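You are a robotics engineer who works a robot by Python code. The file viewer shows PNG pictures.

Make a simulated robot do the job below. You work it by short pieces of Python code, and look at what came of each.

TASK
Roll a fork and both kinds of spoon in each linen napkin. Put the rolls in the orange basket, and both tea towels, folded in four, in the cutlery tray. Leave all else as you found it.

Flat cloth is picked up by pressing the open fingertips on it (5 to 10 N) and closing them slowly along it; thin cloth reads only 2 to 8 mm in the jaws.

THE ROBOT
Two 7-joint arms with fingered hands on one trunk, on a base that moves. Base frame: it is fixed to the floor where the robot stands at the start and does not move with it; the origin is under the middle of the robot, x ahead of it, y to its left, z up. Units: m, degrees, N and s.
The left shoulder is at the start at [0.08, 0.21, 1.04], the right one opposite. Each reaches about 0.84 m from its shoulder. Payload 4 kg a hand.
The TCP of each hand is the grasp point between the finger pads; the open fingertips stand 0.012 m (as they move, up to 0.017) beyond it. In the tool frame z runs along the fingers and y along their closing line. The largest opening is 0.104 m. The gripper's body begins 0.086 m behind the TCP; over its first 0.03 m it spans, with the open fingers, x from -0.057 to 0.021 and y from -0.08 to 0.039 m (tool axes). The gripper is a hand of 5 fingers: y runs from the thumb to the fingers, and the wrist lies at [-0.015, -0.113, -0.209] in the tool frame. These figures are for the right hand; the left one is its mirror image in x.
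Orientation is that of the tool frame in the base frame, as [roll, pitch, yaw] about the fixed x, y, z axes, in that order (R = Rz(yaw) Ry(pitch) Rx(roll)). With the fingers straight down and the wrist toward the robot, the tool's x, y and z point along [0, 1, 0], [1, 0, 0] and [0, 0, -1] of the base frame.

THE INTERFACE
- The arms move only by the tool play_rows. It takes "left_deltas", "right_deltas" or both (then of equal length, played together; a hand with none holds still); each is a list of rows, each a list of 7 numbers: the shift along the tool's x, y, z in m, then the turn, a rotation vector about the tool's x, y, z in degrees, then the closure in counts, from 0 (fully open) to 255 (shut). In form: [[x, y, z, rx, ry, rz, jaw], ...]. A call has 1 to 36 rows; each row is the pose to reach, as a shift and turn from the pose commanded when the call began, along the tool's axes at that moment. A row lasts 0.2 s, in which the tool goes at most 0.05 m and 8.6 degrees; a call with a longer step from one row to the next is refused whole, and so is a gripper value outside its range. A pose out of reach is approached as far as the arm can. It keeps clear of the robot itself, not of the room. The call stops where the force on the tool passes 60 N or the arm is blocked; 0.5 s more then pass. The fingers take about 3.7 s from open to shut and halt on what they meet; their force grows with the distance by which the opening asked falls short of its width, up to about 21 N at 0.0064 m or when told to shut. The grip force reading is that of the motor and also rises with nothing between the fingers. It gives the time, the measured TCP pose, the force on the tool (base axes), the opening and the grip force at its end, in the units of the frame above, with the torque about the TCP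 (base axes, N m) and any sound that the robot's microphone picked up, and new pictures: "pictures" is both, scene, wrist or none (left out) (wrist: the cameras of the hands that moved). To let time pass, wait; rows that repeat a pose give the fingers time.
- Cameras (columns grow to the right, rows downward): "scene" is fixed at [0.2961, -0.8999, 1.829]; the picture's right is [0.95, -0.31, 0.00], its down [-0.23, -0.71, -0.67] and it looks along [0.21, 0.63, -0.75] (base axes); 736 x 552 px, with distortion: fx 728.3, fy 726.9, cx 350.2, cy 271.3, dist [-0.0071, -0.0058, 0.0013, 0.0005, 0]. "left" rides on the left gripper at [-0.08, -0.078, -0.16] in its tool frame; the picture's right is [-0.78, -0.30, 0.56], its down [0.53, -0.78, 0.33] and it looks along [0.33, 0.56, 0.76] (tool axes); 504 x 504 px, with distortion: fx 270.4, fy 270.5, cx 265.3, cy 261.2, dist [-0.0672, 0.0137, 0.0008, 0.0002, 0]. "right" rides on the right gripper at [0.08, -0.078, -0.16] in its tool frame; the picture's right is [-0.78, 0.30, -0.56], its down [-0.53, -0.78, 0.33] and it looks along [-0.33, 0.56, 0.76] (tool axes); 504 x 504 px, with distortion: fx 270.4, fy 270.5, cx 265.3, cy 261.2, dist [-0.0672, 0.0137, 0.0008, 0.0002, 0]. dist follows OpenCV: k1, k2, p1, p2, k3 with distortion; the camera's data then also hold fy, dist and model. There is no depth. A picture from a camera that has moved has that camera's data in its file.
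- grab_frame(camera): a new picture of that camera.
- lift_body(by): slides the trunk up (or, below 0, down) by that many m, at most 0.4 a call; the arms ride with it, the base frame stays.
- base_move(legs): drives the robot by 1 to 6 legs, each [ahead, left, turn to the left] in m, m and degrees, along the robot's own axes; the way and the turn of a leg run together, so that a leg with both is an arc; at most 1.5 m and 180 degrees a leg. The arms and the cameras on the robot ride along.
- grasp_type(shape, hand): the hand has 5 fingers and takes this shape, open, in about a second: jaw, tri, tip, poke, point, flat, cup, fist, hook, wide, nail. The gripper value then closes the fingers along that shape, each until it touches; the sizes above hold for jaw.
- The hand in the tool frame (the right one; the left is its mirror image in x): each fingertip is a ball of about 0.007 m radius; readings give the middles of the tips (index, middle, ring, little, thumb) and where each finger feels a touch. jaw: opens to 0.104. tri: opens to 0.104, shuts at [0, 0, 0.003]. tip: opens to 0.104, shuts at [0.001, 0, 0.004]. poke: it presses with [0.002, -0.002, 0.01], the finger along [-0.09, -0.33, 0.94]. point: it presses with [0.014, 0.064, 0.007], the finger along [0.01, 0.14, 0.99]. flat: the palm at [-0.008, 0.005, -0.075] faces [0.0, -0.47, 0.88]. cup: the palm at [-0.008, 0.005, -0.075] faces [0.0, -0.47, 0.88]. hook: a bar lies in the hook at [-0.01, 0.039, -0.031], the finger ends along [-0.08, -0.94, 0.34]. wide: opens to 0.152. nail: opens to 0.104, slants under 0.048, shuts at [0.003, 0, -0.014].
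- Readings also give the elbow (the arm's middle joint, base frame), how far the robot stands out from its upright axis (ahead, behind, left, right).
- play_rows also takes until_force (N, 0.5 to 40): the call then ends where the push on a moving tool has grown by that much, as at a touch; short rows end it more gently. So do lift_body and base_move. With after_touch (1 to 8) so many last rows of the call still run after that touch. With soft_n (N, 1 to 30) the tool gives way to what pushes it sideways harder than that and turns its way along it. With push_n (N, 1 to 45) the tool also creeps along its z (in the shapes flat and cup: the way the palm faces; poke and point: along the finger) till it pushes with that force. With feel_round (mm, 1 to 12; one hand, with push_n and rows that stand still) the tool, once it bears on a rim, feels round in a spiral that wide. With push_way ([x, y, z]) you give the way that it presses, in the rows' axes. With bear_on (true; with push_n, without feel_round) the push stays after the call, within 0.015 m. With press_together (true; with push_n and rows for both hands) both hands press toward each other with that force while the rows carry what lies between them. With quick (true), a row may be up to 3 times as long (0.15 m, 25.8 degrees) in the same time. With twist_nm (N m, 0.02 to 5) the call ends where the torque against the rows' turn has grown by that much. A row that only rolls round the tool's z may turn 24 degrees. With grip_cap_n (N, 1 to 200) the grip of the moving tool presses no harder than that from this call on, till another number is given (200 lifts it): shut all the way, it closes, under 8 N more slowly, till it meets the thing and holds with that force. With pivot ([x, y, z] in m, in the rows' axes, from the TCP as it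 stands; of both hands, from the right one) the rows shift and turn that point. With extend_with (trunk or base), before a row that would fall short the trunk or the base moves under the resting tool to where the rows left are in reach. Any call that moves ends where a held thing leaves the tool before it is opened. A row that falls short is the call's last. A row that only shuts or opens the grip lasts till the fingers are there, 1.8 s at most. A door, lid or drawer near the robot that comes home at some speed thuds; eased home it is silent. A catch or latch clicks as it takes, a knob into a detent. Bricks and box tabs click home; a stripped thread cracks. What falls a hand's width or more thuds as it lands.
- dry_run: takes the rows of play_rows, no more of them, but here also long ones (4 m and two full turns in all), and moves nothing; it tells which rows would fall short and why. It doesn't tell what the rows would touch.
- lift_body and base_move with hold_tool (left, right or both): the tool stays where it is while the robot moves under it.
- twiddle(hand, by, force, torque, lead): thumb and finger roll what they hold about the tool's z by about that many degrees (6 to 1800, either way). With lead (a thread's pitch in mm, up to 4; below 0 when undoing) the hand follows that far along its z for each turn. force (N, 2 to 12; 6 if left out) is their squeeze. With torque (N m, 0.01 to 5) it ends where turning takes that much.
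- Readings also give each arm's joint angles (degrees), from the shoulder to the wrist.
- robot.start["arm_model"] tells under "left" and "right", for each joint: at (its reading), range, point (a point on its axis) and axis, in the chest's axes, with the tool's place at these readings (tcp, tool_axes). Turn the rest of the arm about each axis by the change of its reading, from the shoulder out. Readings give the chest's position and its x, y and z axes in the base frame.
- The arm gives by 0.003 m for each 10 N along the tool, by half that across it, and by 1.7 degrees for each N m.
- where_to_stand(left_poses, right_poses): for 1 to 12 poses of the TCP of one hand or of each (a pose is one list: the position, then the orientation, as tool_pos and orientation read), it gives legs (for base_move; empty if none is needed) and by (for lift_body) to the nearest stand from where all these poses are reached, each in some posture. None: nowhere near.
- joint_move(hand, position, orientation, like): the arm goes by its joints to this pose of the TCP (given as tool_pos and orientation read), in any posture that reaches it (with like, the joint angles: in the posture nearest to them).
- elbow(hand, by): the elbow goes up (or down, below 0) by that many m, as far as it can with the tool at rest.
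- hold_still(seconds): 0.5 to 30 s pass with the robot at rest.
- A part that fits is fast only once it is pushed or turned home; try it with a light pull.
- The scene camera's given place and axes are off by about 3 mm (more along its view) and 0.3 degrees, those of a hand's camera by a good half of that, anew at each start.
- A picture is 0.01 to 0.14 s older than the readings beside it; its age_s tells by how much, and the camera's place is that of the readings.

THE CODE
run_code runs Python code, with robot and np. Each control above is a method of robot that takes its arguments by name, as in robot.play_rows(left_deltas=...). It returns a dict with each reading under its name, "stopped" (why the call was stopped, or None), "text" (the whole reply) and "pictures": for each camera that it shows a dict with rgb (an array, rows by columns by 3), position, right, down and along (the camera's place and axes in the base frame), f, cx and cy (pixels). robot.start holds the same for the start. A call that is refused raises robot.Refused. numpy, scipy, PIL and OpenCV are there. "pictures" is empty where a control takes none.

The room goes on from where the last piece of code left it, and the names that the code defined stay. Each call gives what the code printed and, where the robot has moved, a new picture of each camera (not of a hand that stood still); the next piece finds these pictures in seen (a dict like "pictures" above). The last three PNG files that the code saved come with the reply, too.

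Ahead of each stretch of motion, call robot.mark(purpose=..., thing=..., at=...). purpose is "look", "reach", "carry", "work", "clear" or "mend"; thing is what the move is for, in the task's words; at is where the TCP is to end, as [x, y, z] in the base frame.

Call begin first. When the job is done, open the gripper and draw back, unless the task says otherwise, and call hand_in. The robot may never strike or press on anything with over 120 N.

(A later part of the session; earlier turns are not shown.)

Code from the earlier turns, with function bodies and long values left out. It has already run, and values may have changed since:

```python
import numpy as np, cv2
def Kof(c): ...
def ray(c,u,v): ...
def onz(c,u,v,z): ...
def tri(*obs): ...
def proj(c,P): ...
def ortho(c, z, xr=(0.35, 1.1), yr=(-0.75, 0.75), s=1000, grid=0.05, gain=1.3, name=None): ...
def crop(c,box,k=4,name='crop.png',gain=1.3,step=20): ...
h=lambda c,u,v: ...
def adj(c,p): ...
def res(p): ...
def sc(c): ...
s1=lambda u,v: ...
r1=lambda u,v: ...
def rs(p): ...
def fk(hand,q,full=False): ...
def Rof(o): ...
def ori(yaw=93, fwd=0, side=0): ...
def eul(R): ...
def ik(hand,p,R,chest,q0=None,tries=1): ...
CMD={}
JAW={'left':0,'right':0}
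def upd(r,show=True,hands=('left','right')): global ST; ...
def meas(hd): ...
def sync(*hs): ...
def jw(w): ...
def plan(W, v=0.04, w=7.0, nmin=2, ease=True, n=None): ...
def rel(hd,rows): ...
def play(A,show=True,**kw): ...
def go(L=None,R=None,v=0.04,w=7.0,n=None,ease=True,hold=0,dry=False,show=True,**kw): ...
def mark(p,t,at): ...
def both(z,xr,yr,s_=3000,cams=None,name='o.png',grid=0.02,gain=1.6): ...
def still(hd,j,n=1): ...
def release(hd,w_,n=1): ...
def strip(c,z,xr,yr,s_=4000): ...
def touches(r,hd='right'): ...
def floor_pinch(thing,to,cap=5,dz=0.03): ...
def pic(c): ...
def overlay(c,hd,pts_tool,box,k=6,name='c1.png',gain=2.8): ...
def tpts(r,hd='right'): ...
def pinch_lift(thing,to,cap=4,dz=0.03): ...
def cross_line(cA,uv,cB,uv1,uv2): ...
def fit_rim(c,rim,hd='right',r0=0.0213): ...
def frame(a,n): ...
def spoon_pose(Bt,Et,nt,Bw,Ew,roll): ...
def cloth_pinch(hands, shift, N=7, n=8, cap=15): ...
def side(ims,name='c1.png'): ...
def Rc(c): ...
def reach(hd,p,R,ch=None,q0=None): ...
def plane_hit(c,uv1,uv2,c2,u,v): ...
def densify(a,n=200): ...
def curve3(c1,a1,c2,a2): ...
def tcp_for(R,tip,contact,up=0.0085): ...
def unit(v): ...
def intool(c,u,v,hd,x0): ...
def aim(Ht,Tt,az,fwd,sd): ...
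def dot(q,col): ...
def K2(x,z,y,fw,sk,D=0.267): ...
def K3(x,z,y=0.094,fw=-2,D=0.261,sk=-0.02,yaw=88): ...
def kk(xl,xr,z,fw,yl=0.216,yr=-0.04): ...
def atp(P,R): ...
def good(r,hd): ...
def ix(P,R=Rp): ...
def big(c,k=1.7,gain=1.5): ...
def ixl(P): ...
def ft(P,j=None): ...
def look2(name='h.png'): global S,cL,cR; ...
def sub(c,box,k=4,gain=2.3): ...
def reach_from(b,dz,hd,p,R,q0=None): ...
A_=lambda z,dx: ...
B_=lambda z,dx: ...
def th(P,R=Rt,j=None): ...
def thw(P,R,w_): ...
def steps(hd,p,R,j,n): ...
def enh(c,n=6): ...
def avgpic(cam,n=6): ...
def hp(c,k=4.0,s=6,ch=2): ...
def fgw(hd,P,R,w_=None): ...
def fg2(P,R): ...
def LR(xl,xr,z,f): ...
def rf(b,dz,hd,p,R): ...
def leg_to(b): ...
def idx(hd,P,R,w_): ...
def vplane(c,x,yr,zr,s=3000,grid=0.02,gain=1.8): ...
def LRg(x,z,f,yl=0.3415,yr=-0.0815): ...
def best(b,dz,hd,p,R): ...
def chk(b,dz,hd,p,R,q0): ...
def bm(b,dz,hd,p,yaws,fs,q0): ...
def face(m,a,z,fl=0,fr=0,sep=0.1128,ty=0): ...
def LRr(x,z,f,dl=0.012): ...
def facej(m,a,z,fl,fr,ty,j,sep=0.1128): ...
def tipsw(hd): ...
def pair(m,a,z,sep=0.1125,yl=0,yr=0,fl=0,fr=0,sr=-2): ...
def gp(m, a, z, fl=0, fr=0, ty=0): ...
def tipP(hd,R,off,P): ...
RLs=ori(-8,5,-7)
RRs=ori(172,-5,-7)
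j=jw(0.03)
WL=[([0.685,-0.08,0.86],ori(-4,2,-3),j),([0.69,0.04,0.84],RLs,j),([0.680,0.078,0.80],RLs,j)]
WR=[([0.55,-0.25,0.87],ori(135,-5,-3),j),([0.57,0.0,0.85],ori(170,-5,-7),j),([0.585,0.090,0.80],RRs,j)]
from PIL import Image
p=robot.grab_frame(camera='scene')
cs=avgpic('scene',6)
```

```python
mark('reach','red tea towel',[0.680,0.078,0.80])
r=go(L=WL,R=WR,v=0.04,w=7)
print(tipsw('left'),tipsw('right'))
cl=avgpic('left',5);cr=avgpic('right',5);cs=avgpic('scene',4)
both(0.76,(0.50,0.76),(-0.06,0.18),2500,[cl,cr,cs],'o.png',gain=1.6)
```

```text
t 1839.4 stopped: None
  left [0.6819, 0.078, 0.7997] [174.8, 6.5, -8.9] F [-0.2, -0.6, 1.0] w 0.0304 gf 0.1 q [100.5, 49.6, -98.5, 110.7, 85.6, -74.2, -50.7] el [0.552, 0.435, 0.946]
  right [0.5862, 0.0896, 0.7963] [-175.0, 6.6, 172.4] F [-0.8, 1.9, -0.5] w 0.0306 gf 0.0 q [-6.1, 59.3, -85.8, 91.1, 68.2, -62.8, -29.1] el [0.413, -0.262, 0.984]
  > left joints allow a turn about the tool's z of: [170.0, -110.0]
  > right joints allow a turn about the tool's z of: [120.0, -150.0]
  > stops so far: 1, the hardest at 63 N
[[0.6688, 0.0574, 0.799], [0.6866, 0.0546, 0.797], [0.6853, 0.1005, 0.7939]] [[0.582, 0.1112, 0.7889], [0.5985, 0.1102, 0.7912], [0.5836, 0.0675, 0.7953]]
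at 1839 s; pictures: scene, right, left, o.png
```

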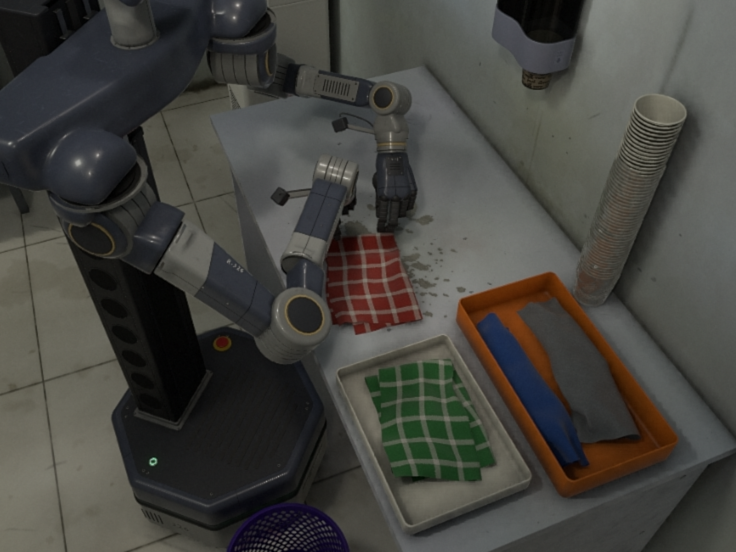

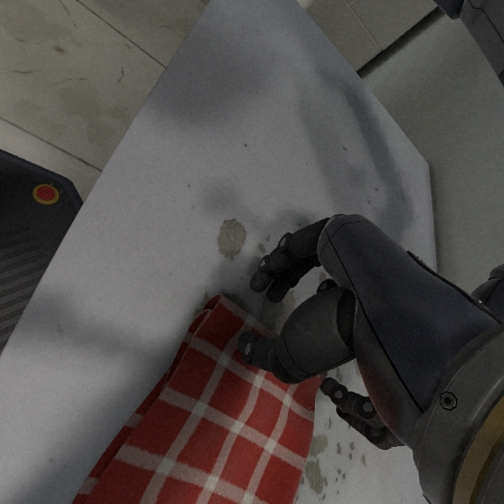

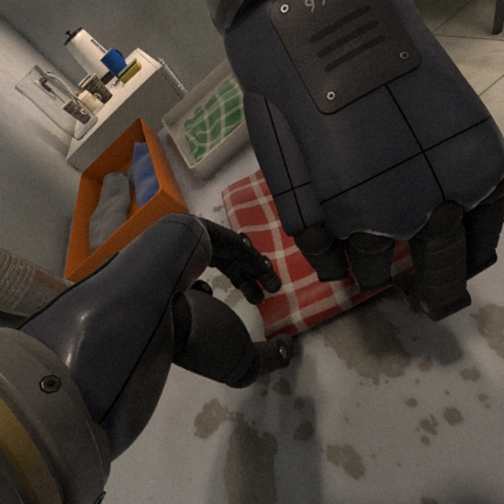

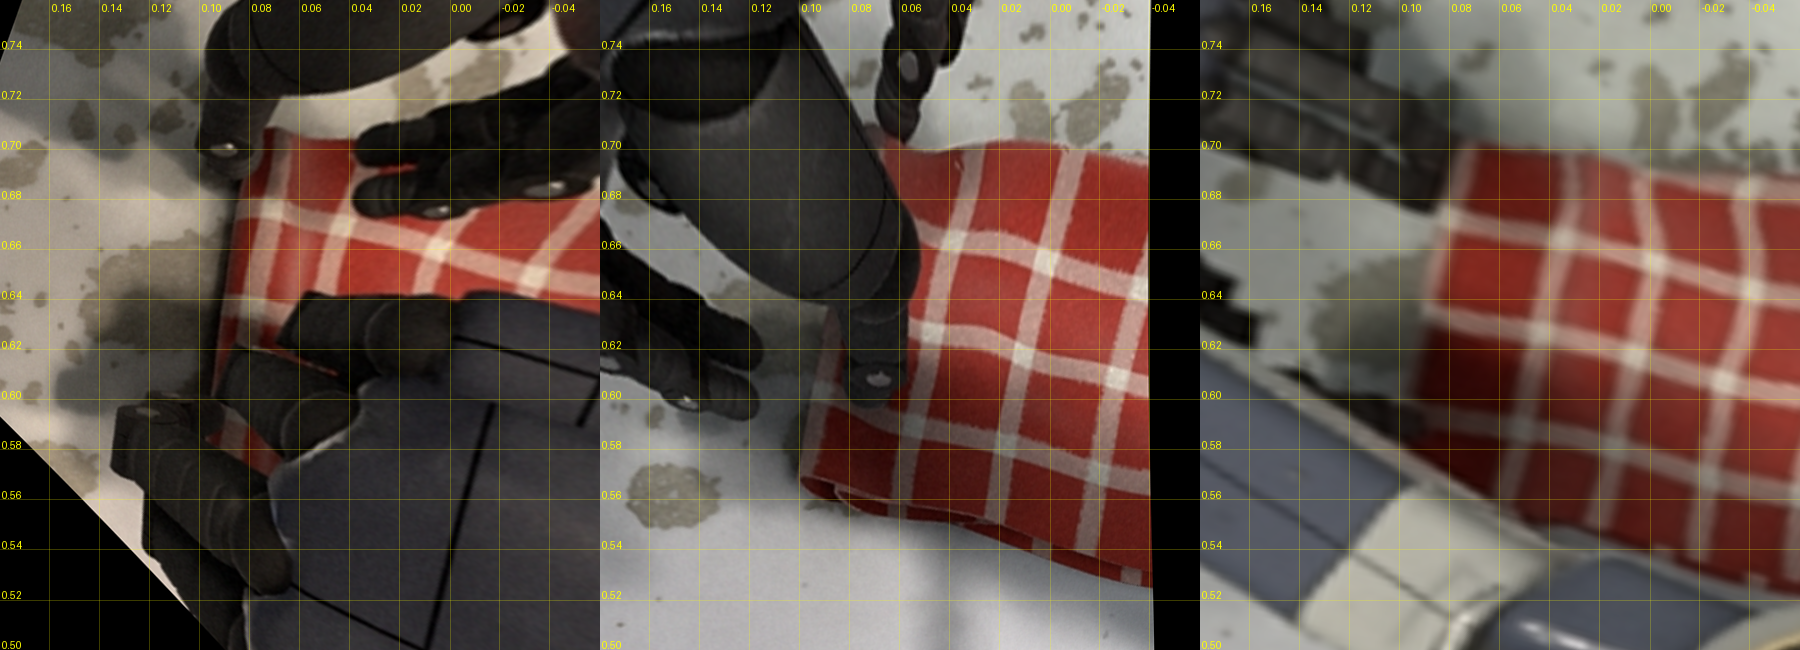

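```python
mark('reach','red tea towel',[0.679,0.078,0.765])
r=go(L=[([0.679,0.078,0.765],RLs,None)],R=[([0.585,0.091,0.7665],RRs,None)],v=0.015,w=7,hold=1)
print(tipsw('left'),tipsw('right'))
print(r['text'][:1500])
cl=avgpic('left',4);cr=avgpic('right',4)
a=sub(cl,(180,220,400,440),4,2.0);b=sub(cr,(160,220,380,440),4,2.3)
I=Image.new('RGB',(1760,880));I.paste(a,(0,0));I.paste(b,(880,0));I.save('o.png')
```

```text
t 1841.1 stopped: None
  left [0.6815, 0.0777, 0.7646] [174.8, 6.5, -8.8] F [-0.1, 0.6, 1.0] w 0.0308 gf 0.1 q [102.6, 46.5, -103.3, 106.7, 82.9, -71.5, -55.6] el [0.541, 0.429, 0.935]
  right [0.5873, 0.091, 0.765] [-175.2, 6.6, 172.3] F [-0.1, 1.2, 4.3] w 0.0297 gf 0.0 q [-6.0, 55.8, -87.8, 88.1, 66.1, -59.5, -31.8] el [0.405, -0.258, 0.969]
  > right_touch: [[0.013, 0.0224, 0.0116], -, -, -, -]
  > left joints allow a turn about the tool's z of: [160.0, -110.0]
  > right joints allow a turn about the tool's z of: [130.0, -150.0]
  > stops so far: 1, the hardest at 63 N
[[0.6685, 0.0571, 0.7639], [0.6862, 0.0543, 0.7619], [0.6848, 0.1002, 0.7588]] [[0.5817, 0.1127, 0.7583], [0.5996, 0.1116, 0.76], [0.584, 0.0674, 0.7639]]
t: 1841.1
left_tool_pos: [0.6815, 0.0777, 0.7646]
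left_orientation: [174.8, 6.5, -8.8]
left_contact_force: [-0.1, 0.6, 1.0]
left_moment: [-0.04, -0.08, 0.05]
left_grip_width: 0.0308
left_grip_force: 0.1
left_shape: tri
left_fingertips: [[-0.0096, 0.0221, 0.0038], [0.0085, 0.0221, 0.0038], [0.0245, -0.007, -0.0557], [0.0363, -0.0078, -0.0622], [0.0005, -0.0232, 0.0037]]
left_joint angles: [102.6, 46.5, -103.3, 106.7, 82.9, -71.5, -55.6]
left_elbow: [0.541, 0.429, 0.935]
right_tool_pos: [0.5873, 0.091, 0.765]
right_orientation: [-175.2, 6.6, 172.3]
right_contact_force: [-0.1, 1.2, 4.3]
right_moment: [0.09, -0.22, -0.14]
right_grip_width: 0.0297
right_grip_force: 0.0
right_shape: tri
right_fingertips: [[0.0092, 0.0211, 0.0039], [-0.0088, 0.0225, 0.0042], [-0.0256, -0.0074, -0.0542], [-0.0373, -0.0085, -0.0628], [0.0002, -0.0236, 0.0031]]
right_touch: [[0.013, 0.0224, 0.0116], -, -, -, -]
right_joint angles: [-6.0, 55.8, -87.8, 88.1, 66.1, -59.5, -31.8]
right_elbow: [0.405, -0.258, 0.969]
left joints allow a turn about the tool's z of: [160.0, -110.0]
right joints allow a turn about the tool's z of: [130.0, -150.0]
trunk travel left (down, up): [-0.513, 0.327]
robot x, y, heading: [0.2716, 0.1076, -38.1]
stands out: [0.41, 0.27, 0.49, 0.28]
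chest position: [0.2738, 0.105, 1.138]
chest axes: [[0.7884, -0.6151, -0.0016], [0.6151, 0.7884, -0.0012], [0.002, -0.0001, 1.0]]
stops so far: 1, the hardest at 63 N
at 1841 s; pictures: scene, right, left, o.png
```

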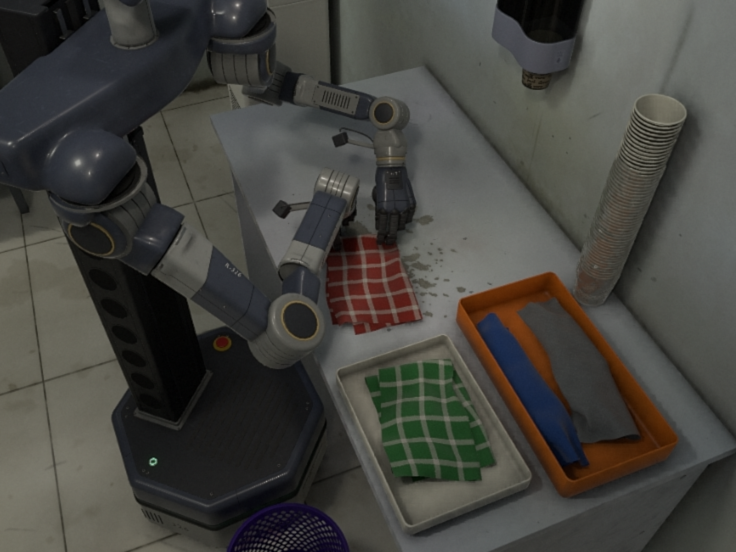

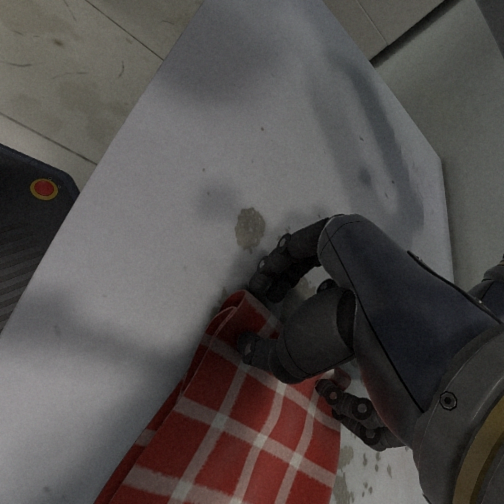

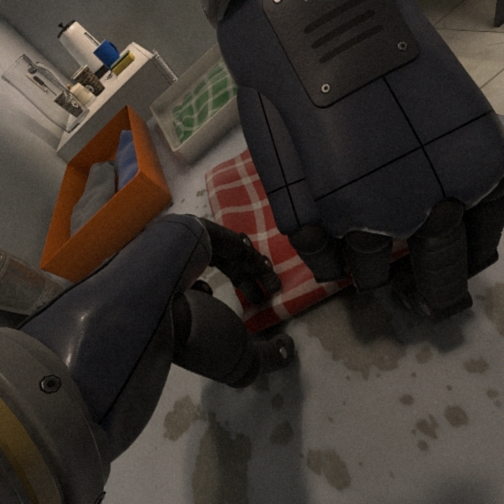

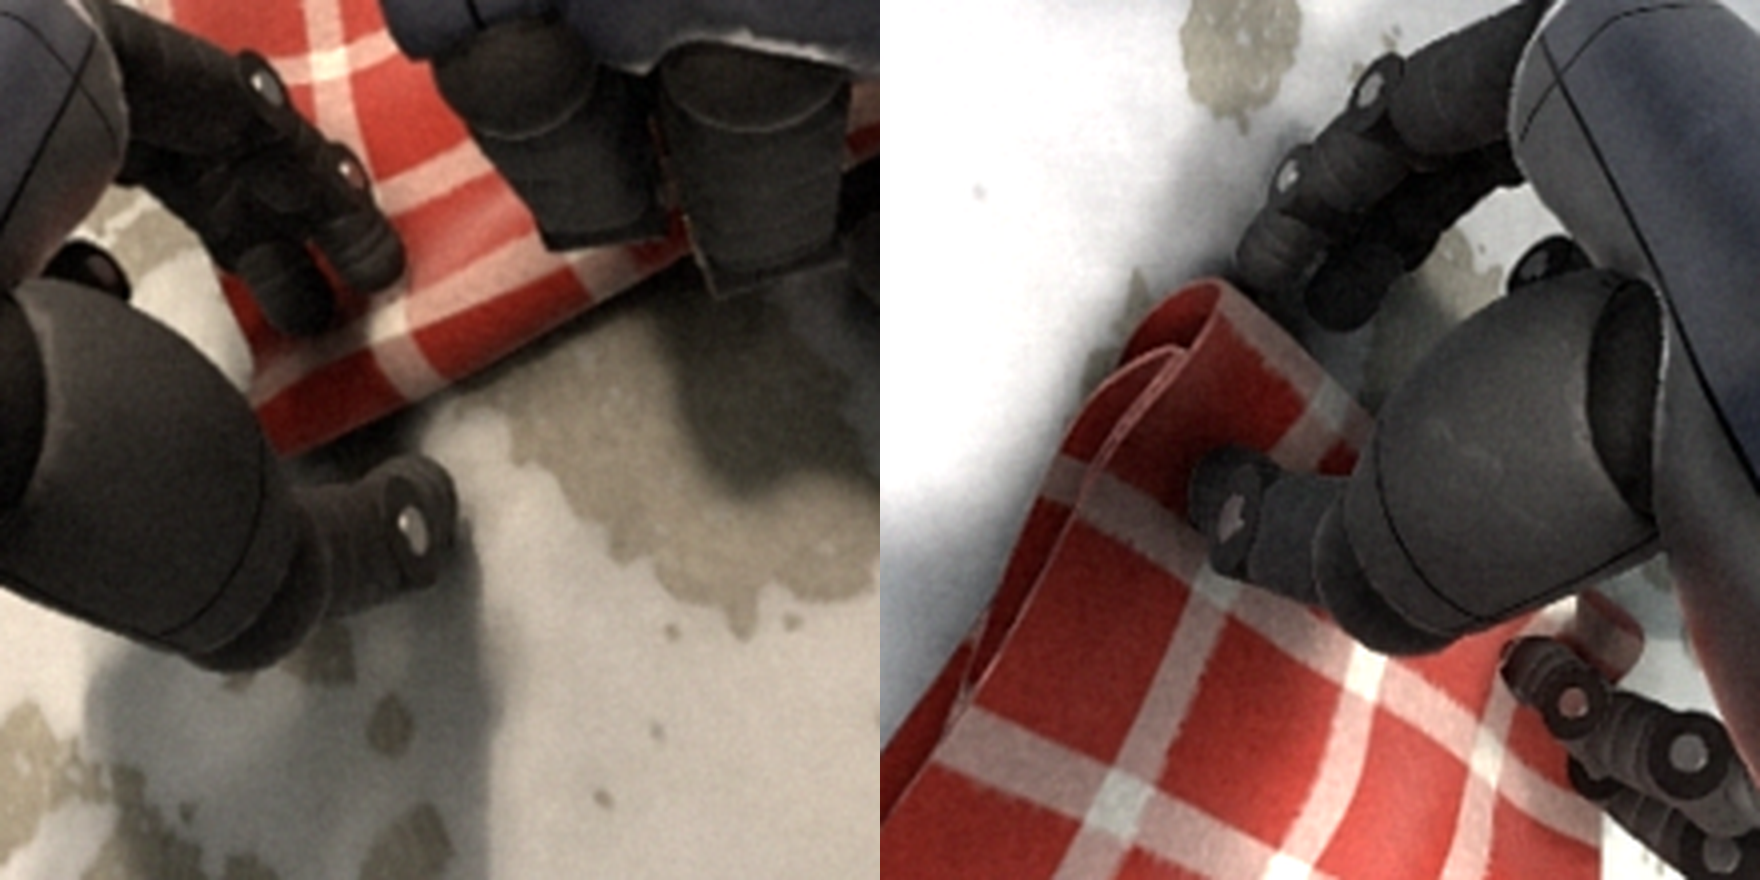

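```python
for nm,(u,v) in dict(outer=(1205,280),inner=(1178,347),thumb=(1230,490),inlow=(1110,378),outlow=(1135,330)).items():
    print(nm,[onz(cr,160+(u-880)/4,220+v/4,z).round(4).tolist() for z in(0.753,0.758,0.764)])
both(0.758,(0.54,0.64),(0.02,0.14),7000,[cr],'o.png',grid=0.01,gain=2.6)
```

```text
outer [[0.5737, 0.1044, 0.753], [0.571, 0.1025, 0.758], [0.5676, 0.1003, 0.764]]
inner [[0.5725, 0.0906, 0.753], [0.5697, 0.0891, 0.758], [0.5664, 0.0874, 0.764]]
thumb [[0.5915, 0.0703, 0.753], [0.5882, 0.0695, 0.758], [0.5842, 0.0684, 0.764]]
inlow [[0.5615, 0.0806, 0.753], [0.5591, 0.0794, 0.758], [0.5562, 0.078, 0.764]]
outlow [[0.5632, 0.0901, 0.753], [0.5607, 0.0887, 0.758], [0.5578, 0.087, 0.764]]
at 1841 s; pictures: o.png
```

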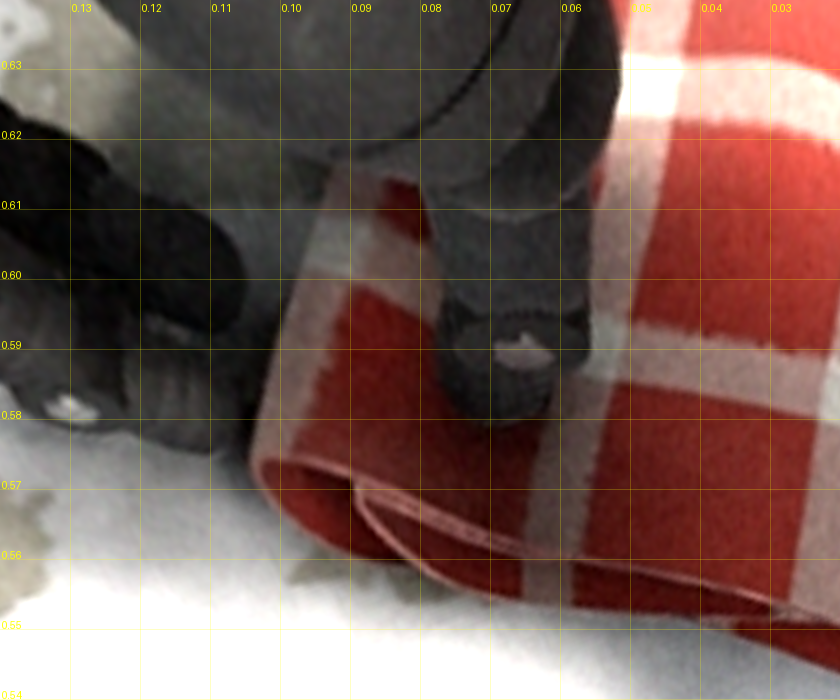

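```python
mark('reach','red tea towel',[0.585,0.0865,0.766])
r=go(R=[([0.585,0.091,0.774],RRs,None),([0.585,0.0868,0.774],RRs,jw(0.037)),([0.585,0.0868,0.7662],RRs,jw(0.037))],v=0.008,w=7,hold=1,show=False)
print(tipsw('left'),tipsw('right'))
mark('work','red tea towel',[0.677,0.065,0.764])
pL,_=CMD['left'];pR,_=CMD['right'];n=7
dL=np.array([-0.002,-0.013,-0.0015]);dR=np.array([-0.002,-0.016,-0.0015])
A={'left':[(pL+dL*i/n+[0,0,-0.001],RLs,JAW['left']+(255-JAW['left'])*i/n) for i in range(1,n+1)],
   'right':[(pR+dR*i/n,RRs,JAW['right']+(255-JAW['right'])*i/n) for i in range(1,n+1)]}
for h in A:A[h]+=[A[h][-1]]*3
r=play(A,grip_cap_n=19)
print(good(r,'left'),good(r,'right'));print(tipsw('left'),tipsw('right'))
cl=avgpic('left',4);cr=avgpic('right',4)
a=sub(cl,(180,220,400,440),4,2.0);b=sub(cr,(160,220,380,440),4,2.3)
I=Image.new('RGB',(1760,880));I.paste(a,(0,0));I.paste(b,(880,0));I.save('o.png')
```

```text
[[0.668, 0.0567, 0.7639], [0.6857, 0.0539, 0.7619], [0.6843, 0.0998, 0.7588]] [[0.5814, 0.1127, 0.7581], [0.5993, 0.1109, 0.7607], [0.5826, 0.061, 0.7647]]
t 1845.3 stopped: None
  left [0.6792, 0.0642, 0.7645] [174.6, 6.5, -8.8] F [-1.1, 1.4, 8.0] w 0.0081 gf 19.1 q [100.3, 45.6, -102.9, 106.8, 81.4, -70.6, -53.4] el [0.548, 0.423, 0.931]
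  right [0.5841, 0.0711, 0.7641] [-175.1, 6.6, 172.4] F [0.1, 2.4, 4.2] w 0.0077 gf 18.9 q [-1.9, 56.0, -89.3, 89.8, 67.4, -59.7, -33.9] el [0.394, -0.272, 0.97]
  > left_mean force: [-1.09, 1.66, 7.42]
  > right_mean force: [0.03, 2.39, 3.83]
  > right_touch: [[0.0117, 0.0117, 0.0117], -, -, -, -]
  > left joints allow a turn about the tool's z of: [170.0, -110.0]
  > right joints allow a turn about the tool's z of: [130.0, -150.0]
  > stops so far: 1, the hardest at 63 N
(0.0154, 0.0154) (0.0172, 0.0172)
[[0.6707, 0.0541, 0.7642], [0.6861, 0.0539, 0.7611], [0.6786, 0.0674, 0.7637]] [[0.5777, 0.082, 0.7578], [0.5961, 0.0795, 0.76], [0.5831, 0.0672, 0.7647]]
at 1845 s; pictures: scene, right, left, o.png
```

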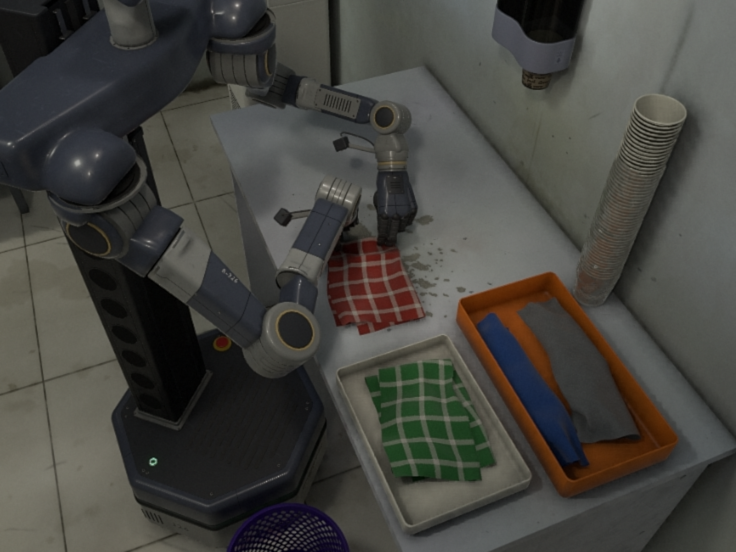

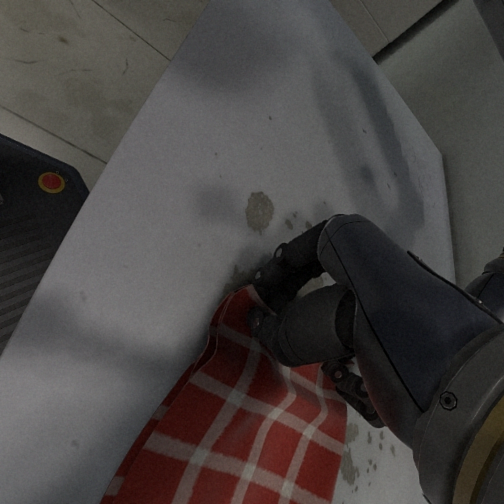

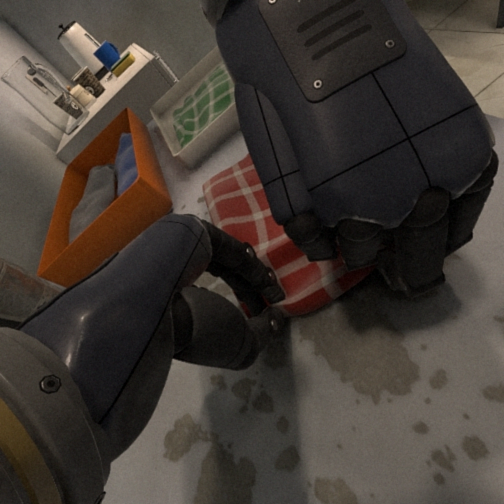

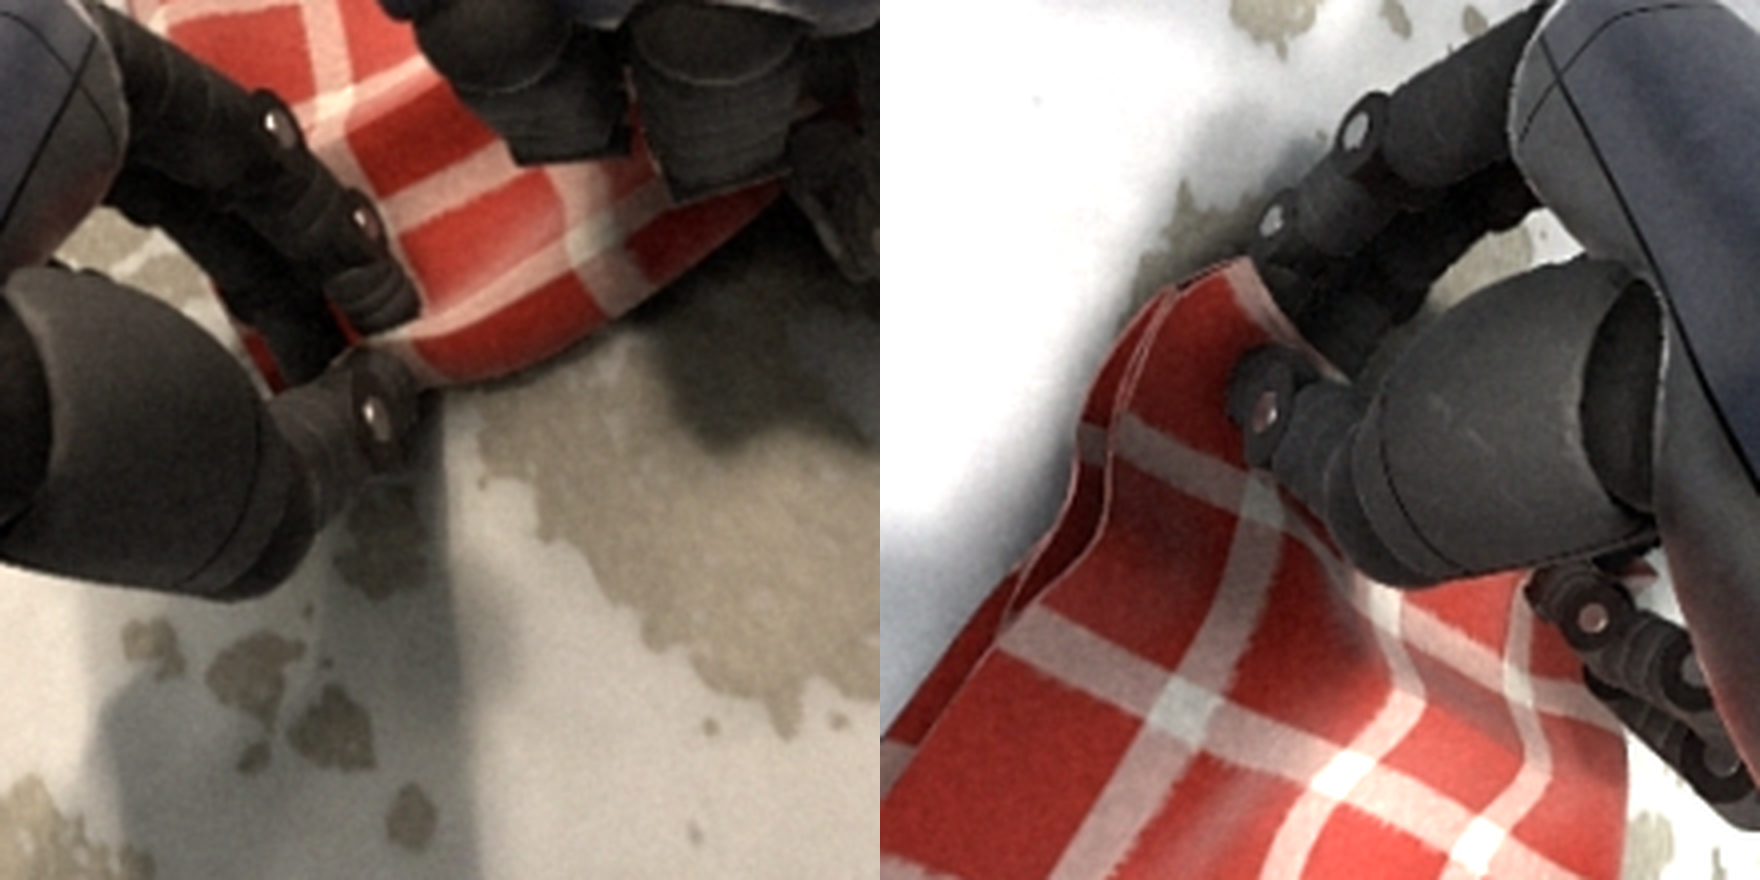

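```python
mark('carry','red tea towel',[0.675,0.045,0.83])
pL,_=CMD['left'];pR,_=CMD['right'];print(pL,pR,np.linalg.norm((pL-pR)[:2]))
d=np.array([-0.003,-0.018,0.065])
r=go(L=[(pL+d,RLs,None)],R=[(pR+d,RRs,None)],v=0.014,w=7,hold=1)
print(good(r,'left'),good(r,'right'));print(tipsw('left'),tipsw('right'))
cl=avgpic('left',4);cr=avgpic('right',4)
a=sub(cl,(150,150,450,450),3,2.0);b=sub(cr,(90,200,390,500),3,2.3)
I=Image.new('RGB',(1800,900));I.paste(a,(0,0));I.paste(b,(900,0));I.save('o.png')
```

```text
[0.677  0.065  0.7625] [0.583  0.0708 0.7647] 0.09417876618431575
t 1847.2 stopped: None
  left [0.6756, 0.047, 0.827] [174.8, 6.5, -8.8] F [-1.3, 0.8, 0.7] w 0.0037 gf 19.2 q [92.6, 50.4, -93.6, 113.8, 84.3, -74.2, -41.2] el [0.582, 0.422, 0.948]
  right [0.5817, 0.0525, 0.827] [-175.0, 6.6, 172.4] F [1.2, 1.2, -2.0] w 0.007 gf 9.1 q [0.6, 61.6, -83.8, 96.5, 72.3, -67.5, -31.4] el [0.398, -0.289, 0.993]
  > left joints allow a turn about the tool's z of: [170.0, -100.0]
  > right joints allow a turn about the tool's z of: [110.0, -150.0]
  > stops so far: 1, the hardest at 63 N
(0.0142, 0.0142) (0.0169, 0.0169)
[[0.6654, 0.0394, 0.825], [0.6822, 0.0373, 0.8236], [0.6747, 0.05, 0.8253]] [[0.5754, 0.0635, 0.8207], [0.5926, 0.0598, 0.8235], [0.5798, 0.0485, 0.827]]
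at 1848 s; pictures: scene, right, left, o.png
```

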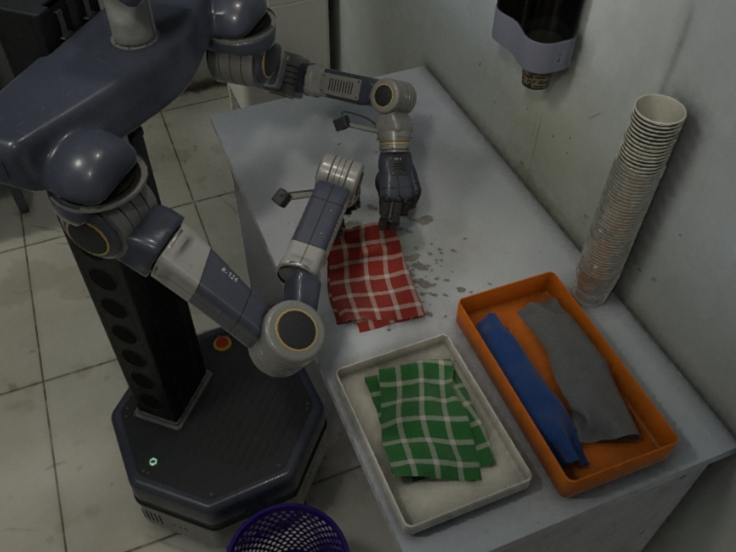

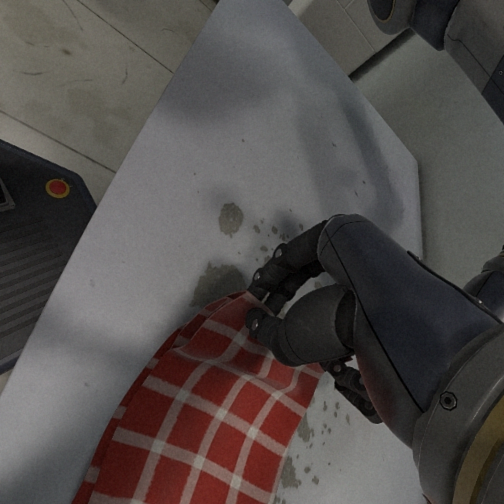

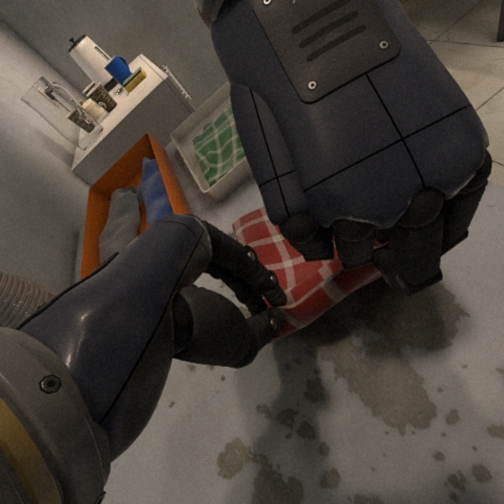

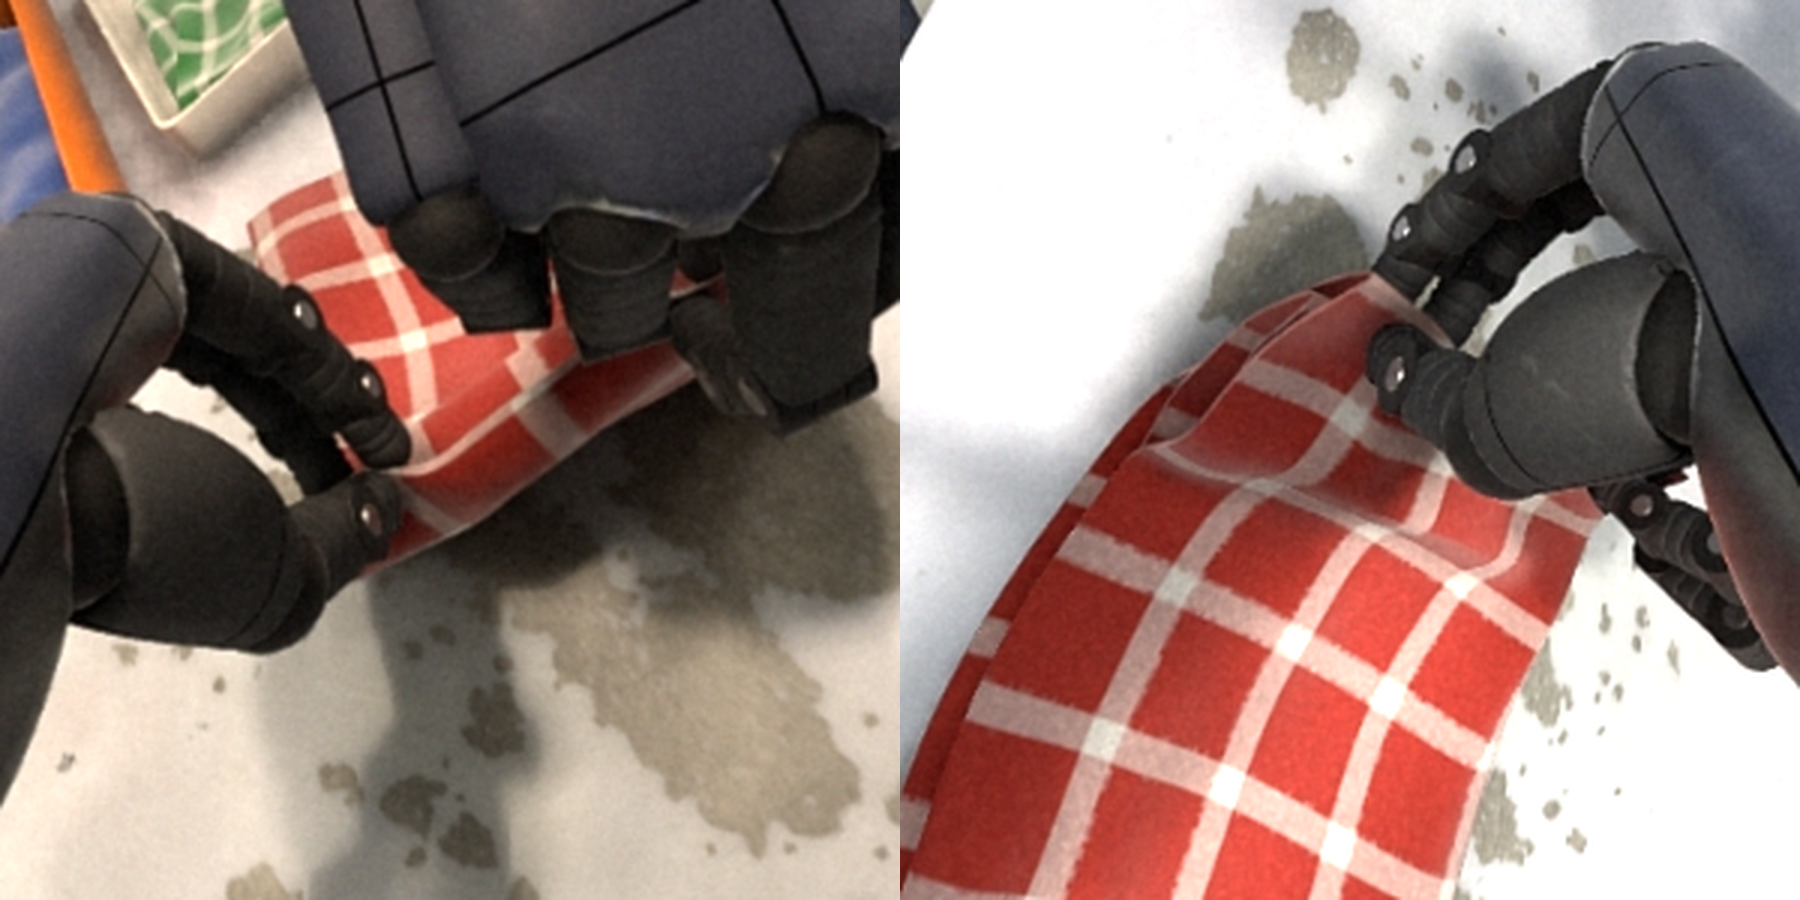

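```python
cl=avgpic('left',8);cr=avgpic('right',8);cs=avgpic('scene',8)
a=sub(cl,(230,250,350,370),7,2.4);b=sub(cr,(180,260,360,440),5,2.6)
I=Image.new('RGB',(1740,900));I.paste(a,(0,0));I.paste(b,(840,0));I.save('o.png')
sub(cs,(300,180,450,345),6,1.5).save('s.png')
```

```text
at 1849 s; pictures: o.png, s.png
```

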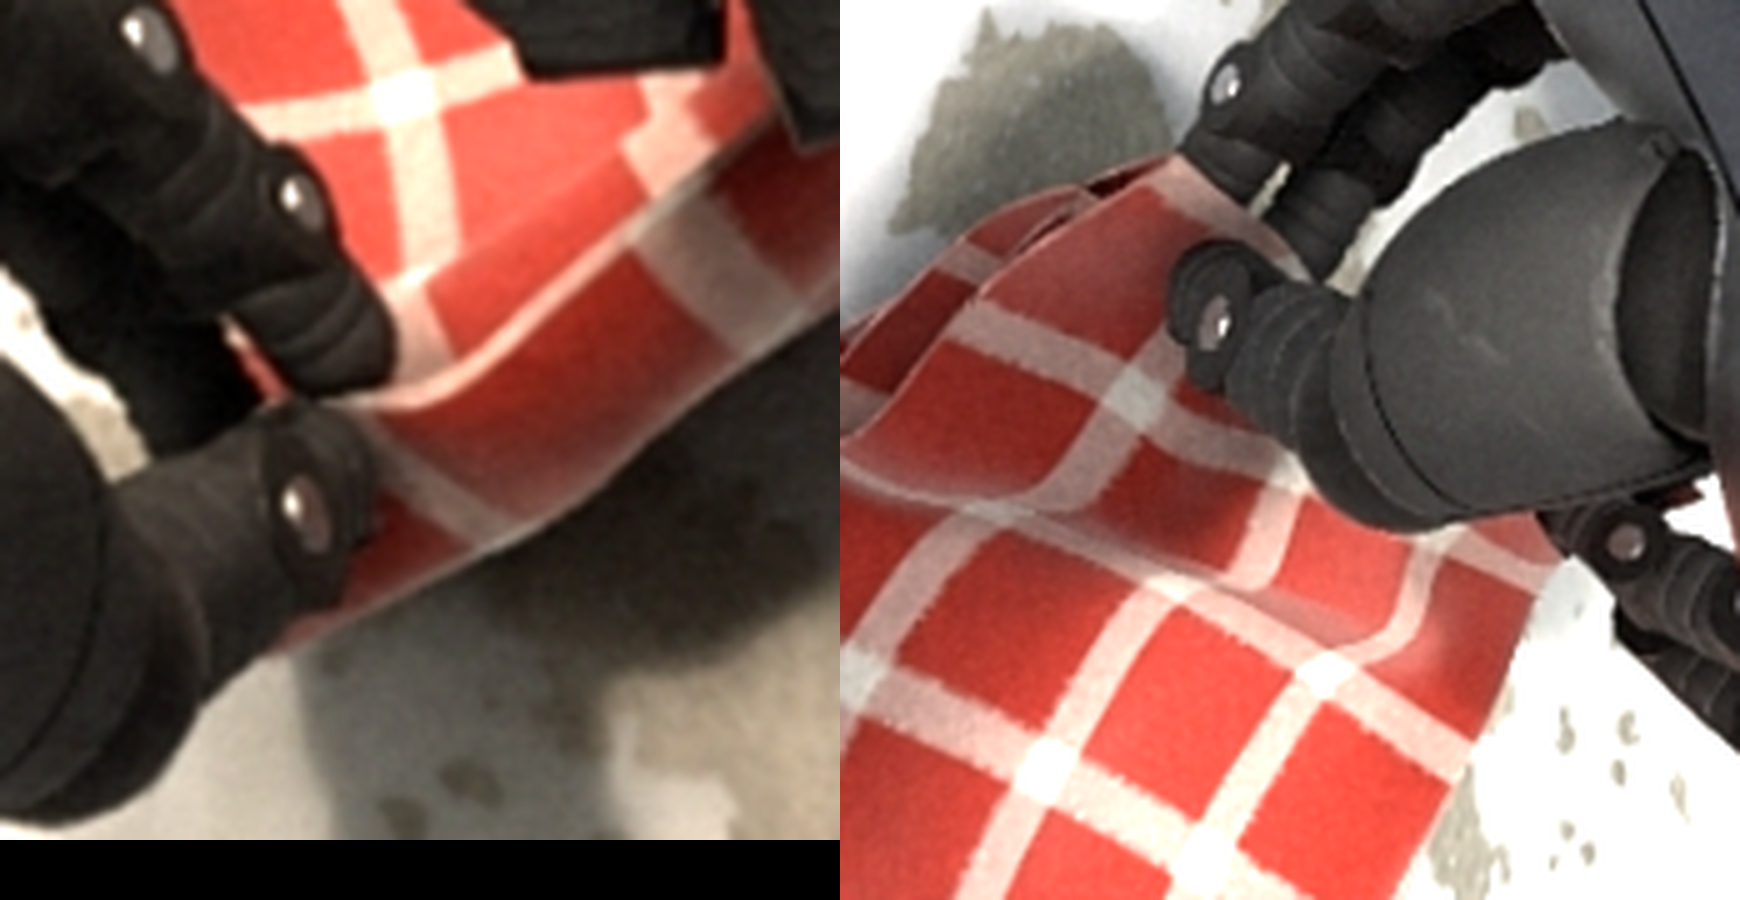

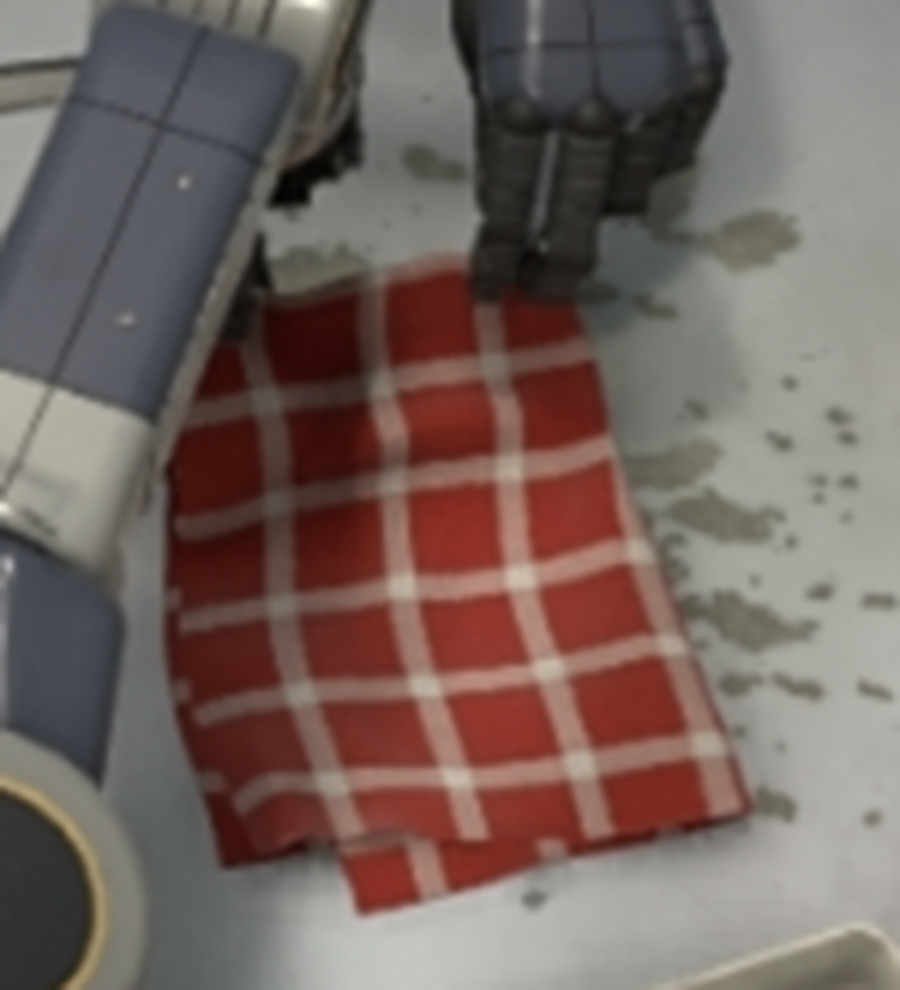

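```python
def rp(m,a,z,fl=5,fr=-5,dz=0,sep=0.0945,off=4.5):
    b=np.radians(a+off);d=np.array([np.cos(b),np.sin(b),0])*sep/2+[0,0,dz/2];c=np.array([m[0],m[1],z])
    return (c+d,ori(a,fl,-7),None),(c-d,ori(180+a,fr,-7),None)
W=[rp((0.620,0.0),-8,0.895,dz=0.002),rp((0.608,-0.07),-6,0.955,dz=0.005),rp((0.595,-0.15),3.5,0.995,dz=0.007)]
W2=W+[rp((0.593,-0.235),3.5,0.99,dz=0.007),rp((0.597,-0.31),3.5,0.955,7,-5,dz=0.006),rp((0.602,-0.39),3.5,0.87,9,-5,dz=0.003),rp((0.606,-0.447),3.5,0.793,11,-5)]
_=go(L=[w[0] for w in W2],R=[w[1] for w in W2],v=0.02,dry=True)
```

```text
35 rows; every row is in reach
left fingertips at the last pose, as now bent (base frame): [[0.644, -0.451, 0.792], [0.66, -0.449, 0.791], [0.684, -0.422, 0.853], [0.696, -0.42, 0.856], [0.651, -0.438, 0.792]]
right fingertips at the last pose, as now bent (base frame): [[0.551, -0.446, 0.786], [0.567, -0.444, 0.789], [0.576, -0.451, 0.86], [0.587, -0.45, 0.865], [0.557, -0.459, 0.791]]
at 1849 s; pictures: scene
```

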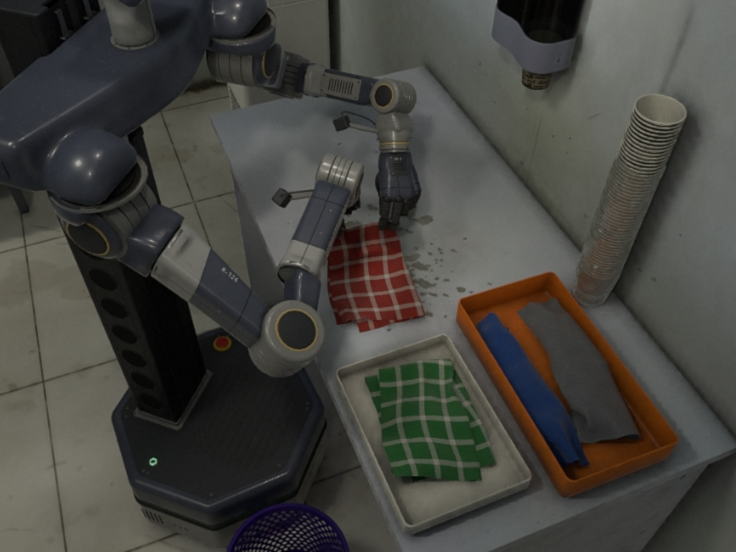

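```python
mark('carry','red tea towel',[0.642,-0.143,0.998])
r=go(L=[w[0] for w in W],R=[w[1] for w in W],v=0.018,w=5,hold=2)
print(good(r,'left'),good(r,'right'));print(tipsw('left'),tipsw('right'))
cl=avgpic('left',4);cr=avgpic('right',4);cs=avgpic('scene',5)
a=big(cl,1.7,1.8);b=big(cr,1.7,2.0)
I=Image.new('RGB',(1714,857));I.paste(a,(0,0));I.paste(b,(857,0));I.save('o.png')
sub(cs,(290,200,490,400),5,1.5).save('s.png')
```

```text
t 1854.2 stopped: None
  left [0.6416, -0.1442, 0.9977] [174.8, 6.7, 2.4] F [-1.2, -0.6, 0.0] w 0.0035 gf 18.9 q [40.0, 77.4, -67.7, 109.3, 78.4, -72.7, 18.0] el [0.754, 0.25, 1.066]
  right [0.5504, -0.1561, 0.9891] [-174.7, 6.6, -176.1] F [0.3, 1.0, -1.0] w 0.0068 gf 9.0 q [26.1, 77.0, -61.8, 95.8, 105.5, -99.0, -61.3] el [0.317, -0.378, 1.062]
  > left_mean force: [-1.25, -0.61, -0.08]
  > right_mean force: [0.38, 1.52, -1.29]
  > left joints allow a turn about the tool's z of: [170.0, -110.0]
  > right joints allow a turn about the tool's z of: [190.0, -110.0]
  > stops so far: 1, the hardest at 63 N
(0.0145, 0.0145) (0.016, 0.016)
[[0.6342, -0.1546, 0.9952], [0.6499, -0.1524, 0.9943], [0.6402, -0.1414, 0.996]] [[0.5414, -0.1481, 0.9845], [0.5588, -0.1477, 0.9863], [0.5501, -0.1612, 0.9877]]
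at 1855 s; pictures: scene, right, left, o.png, s.png
```

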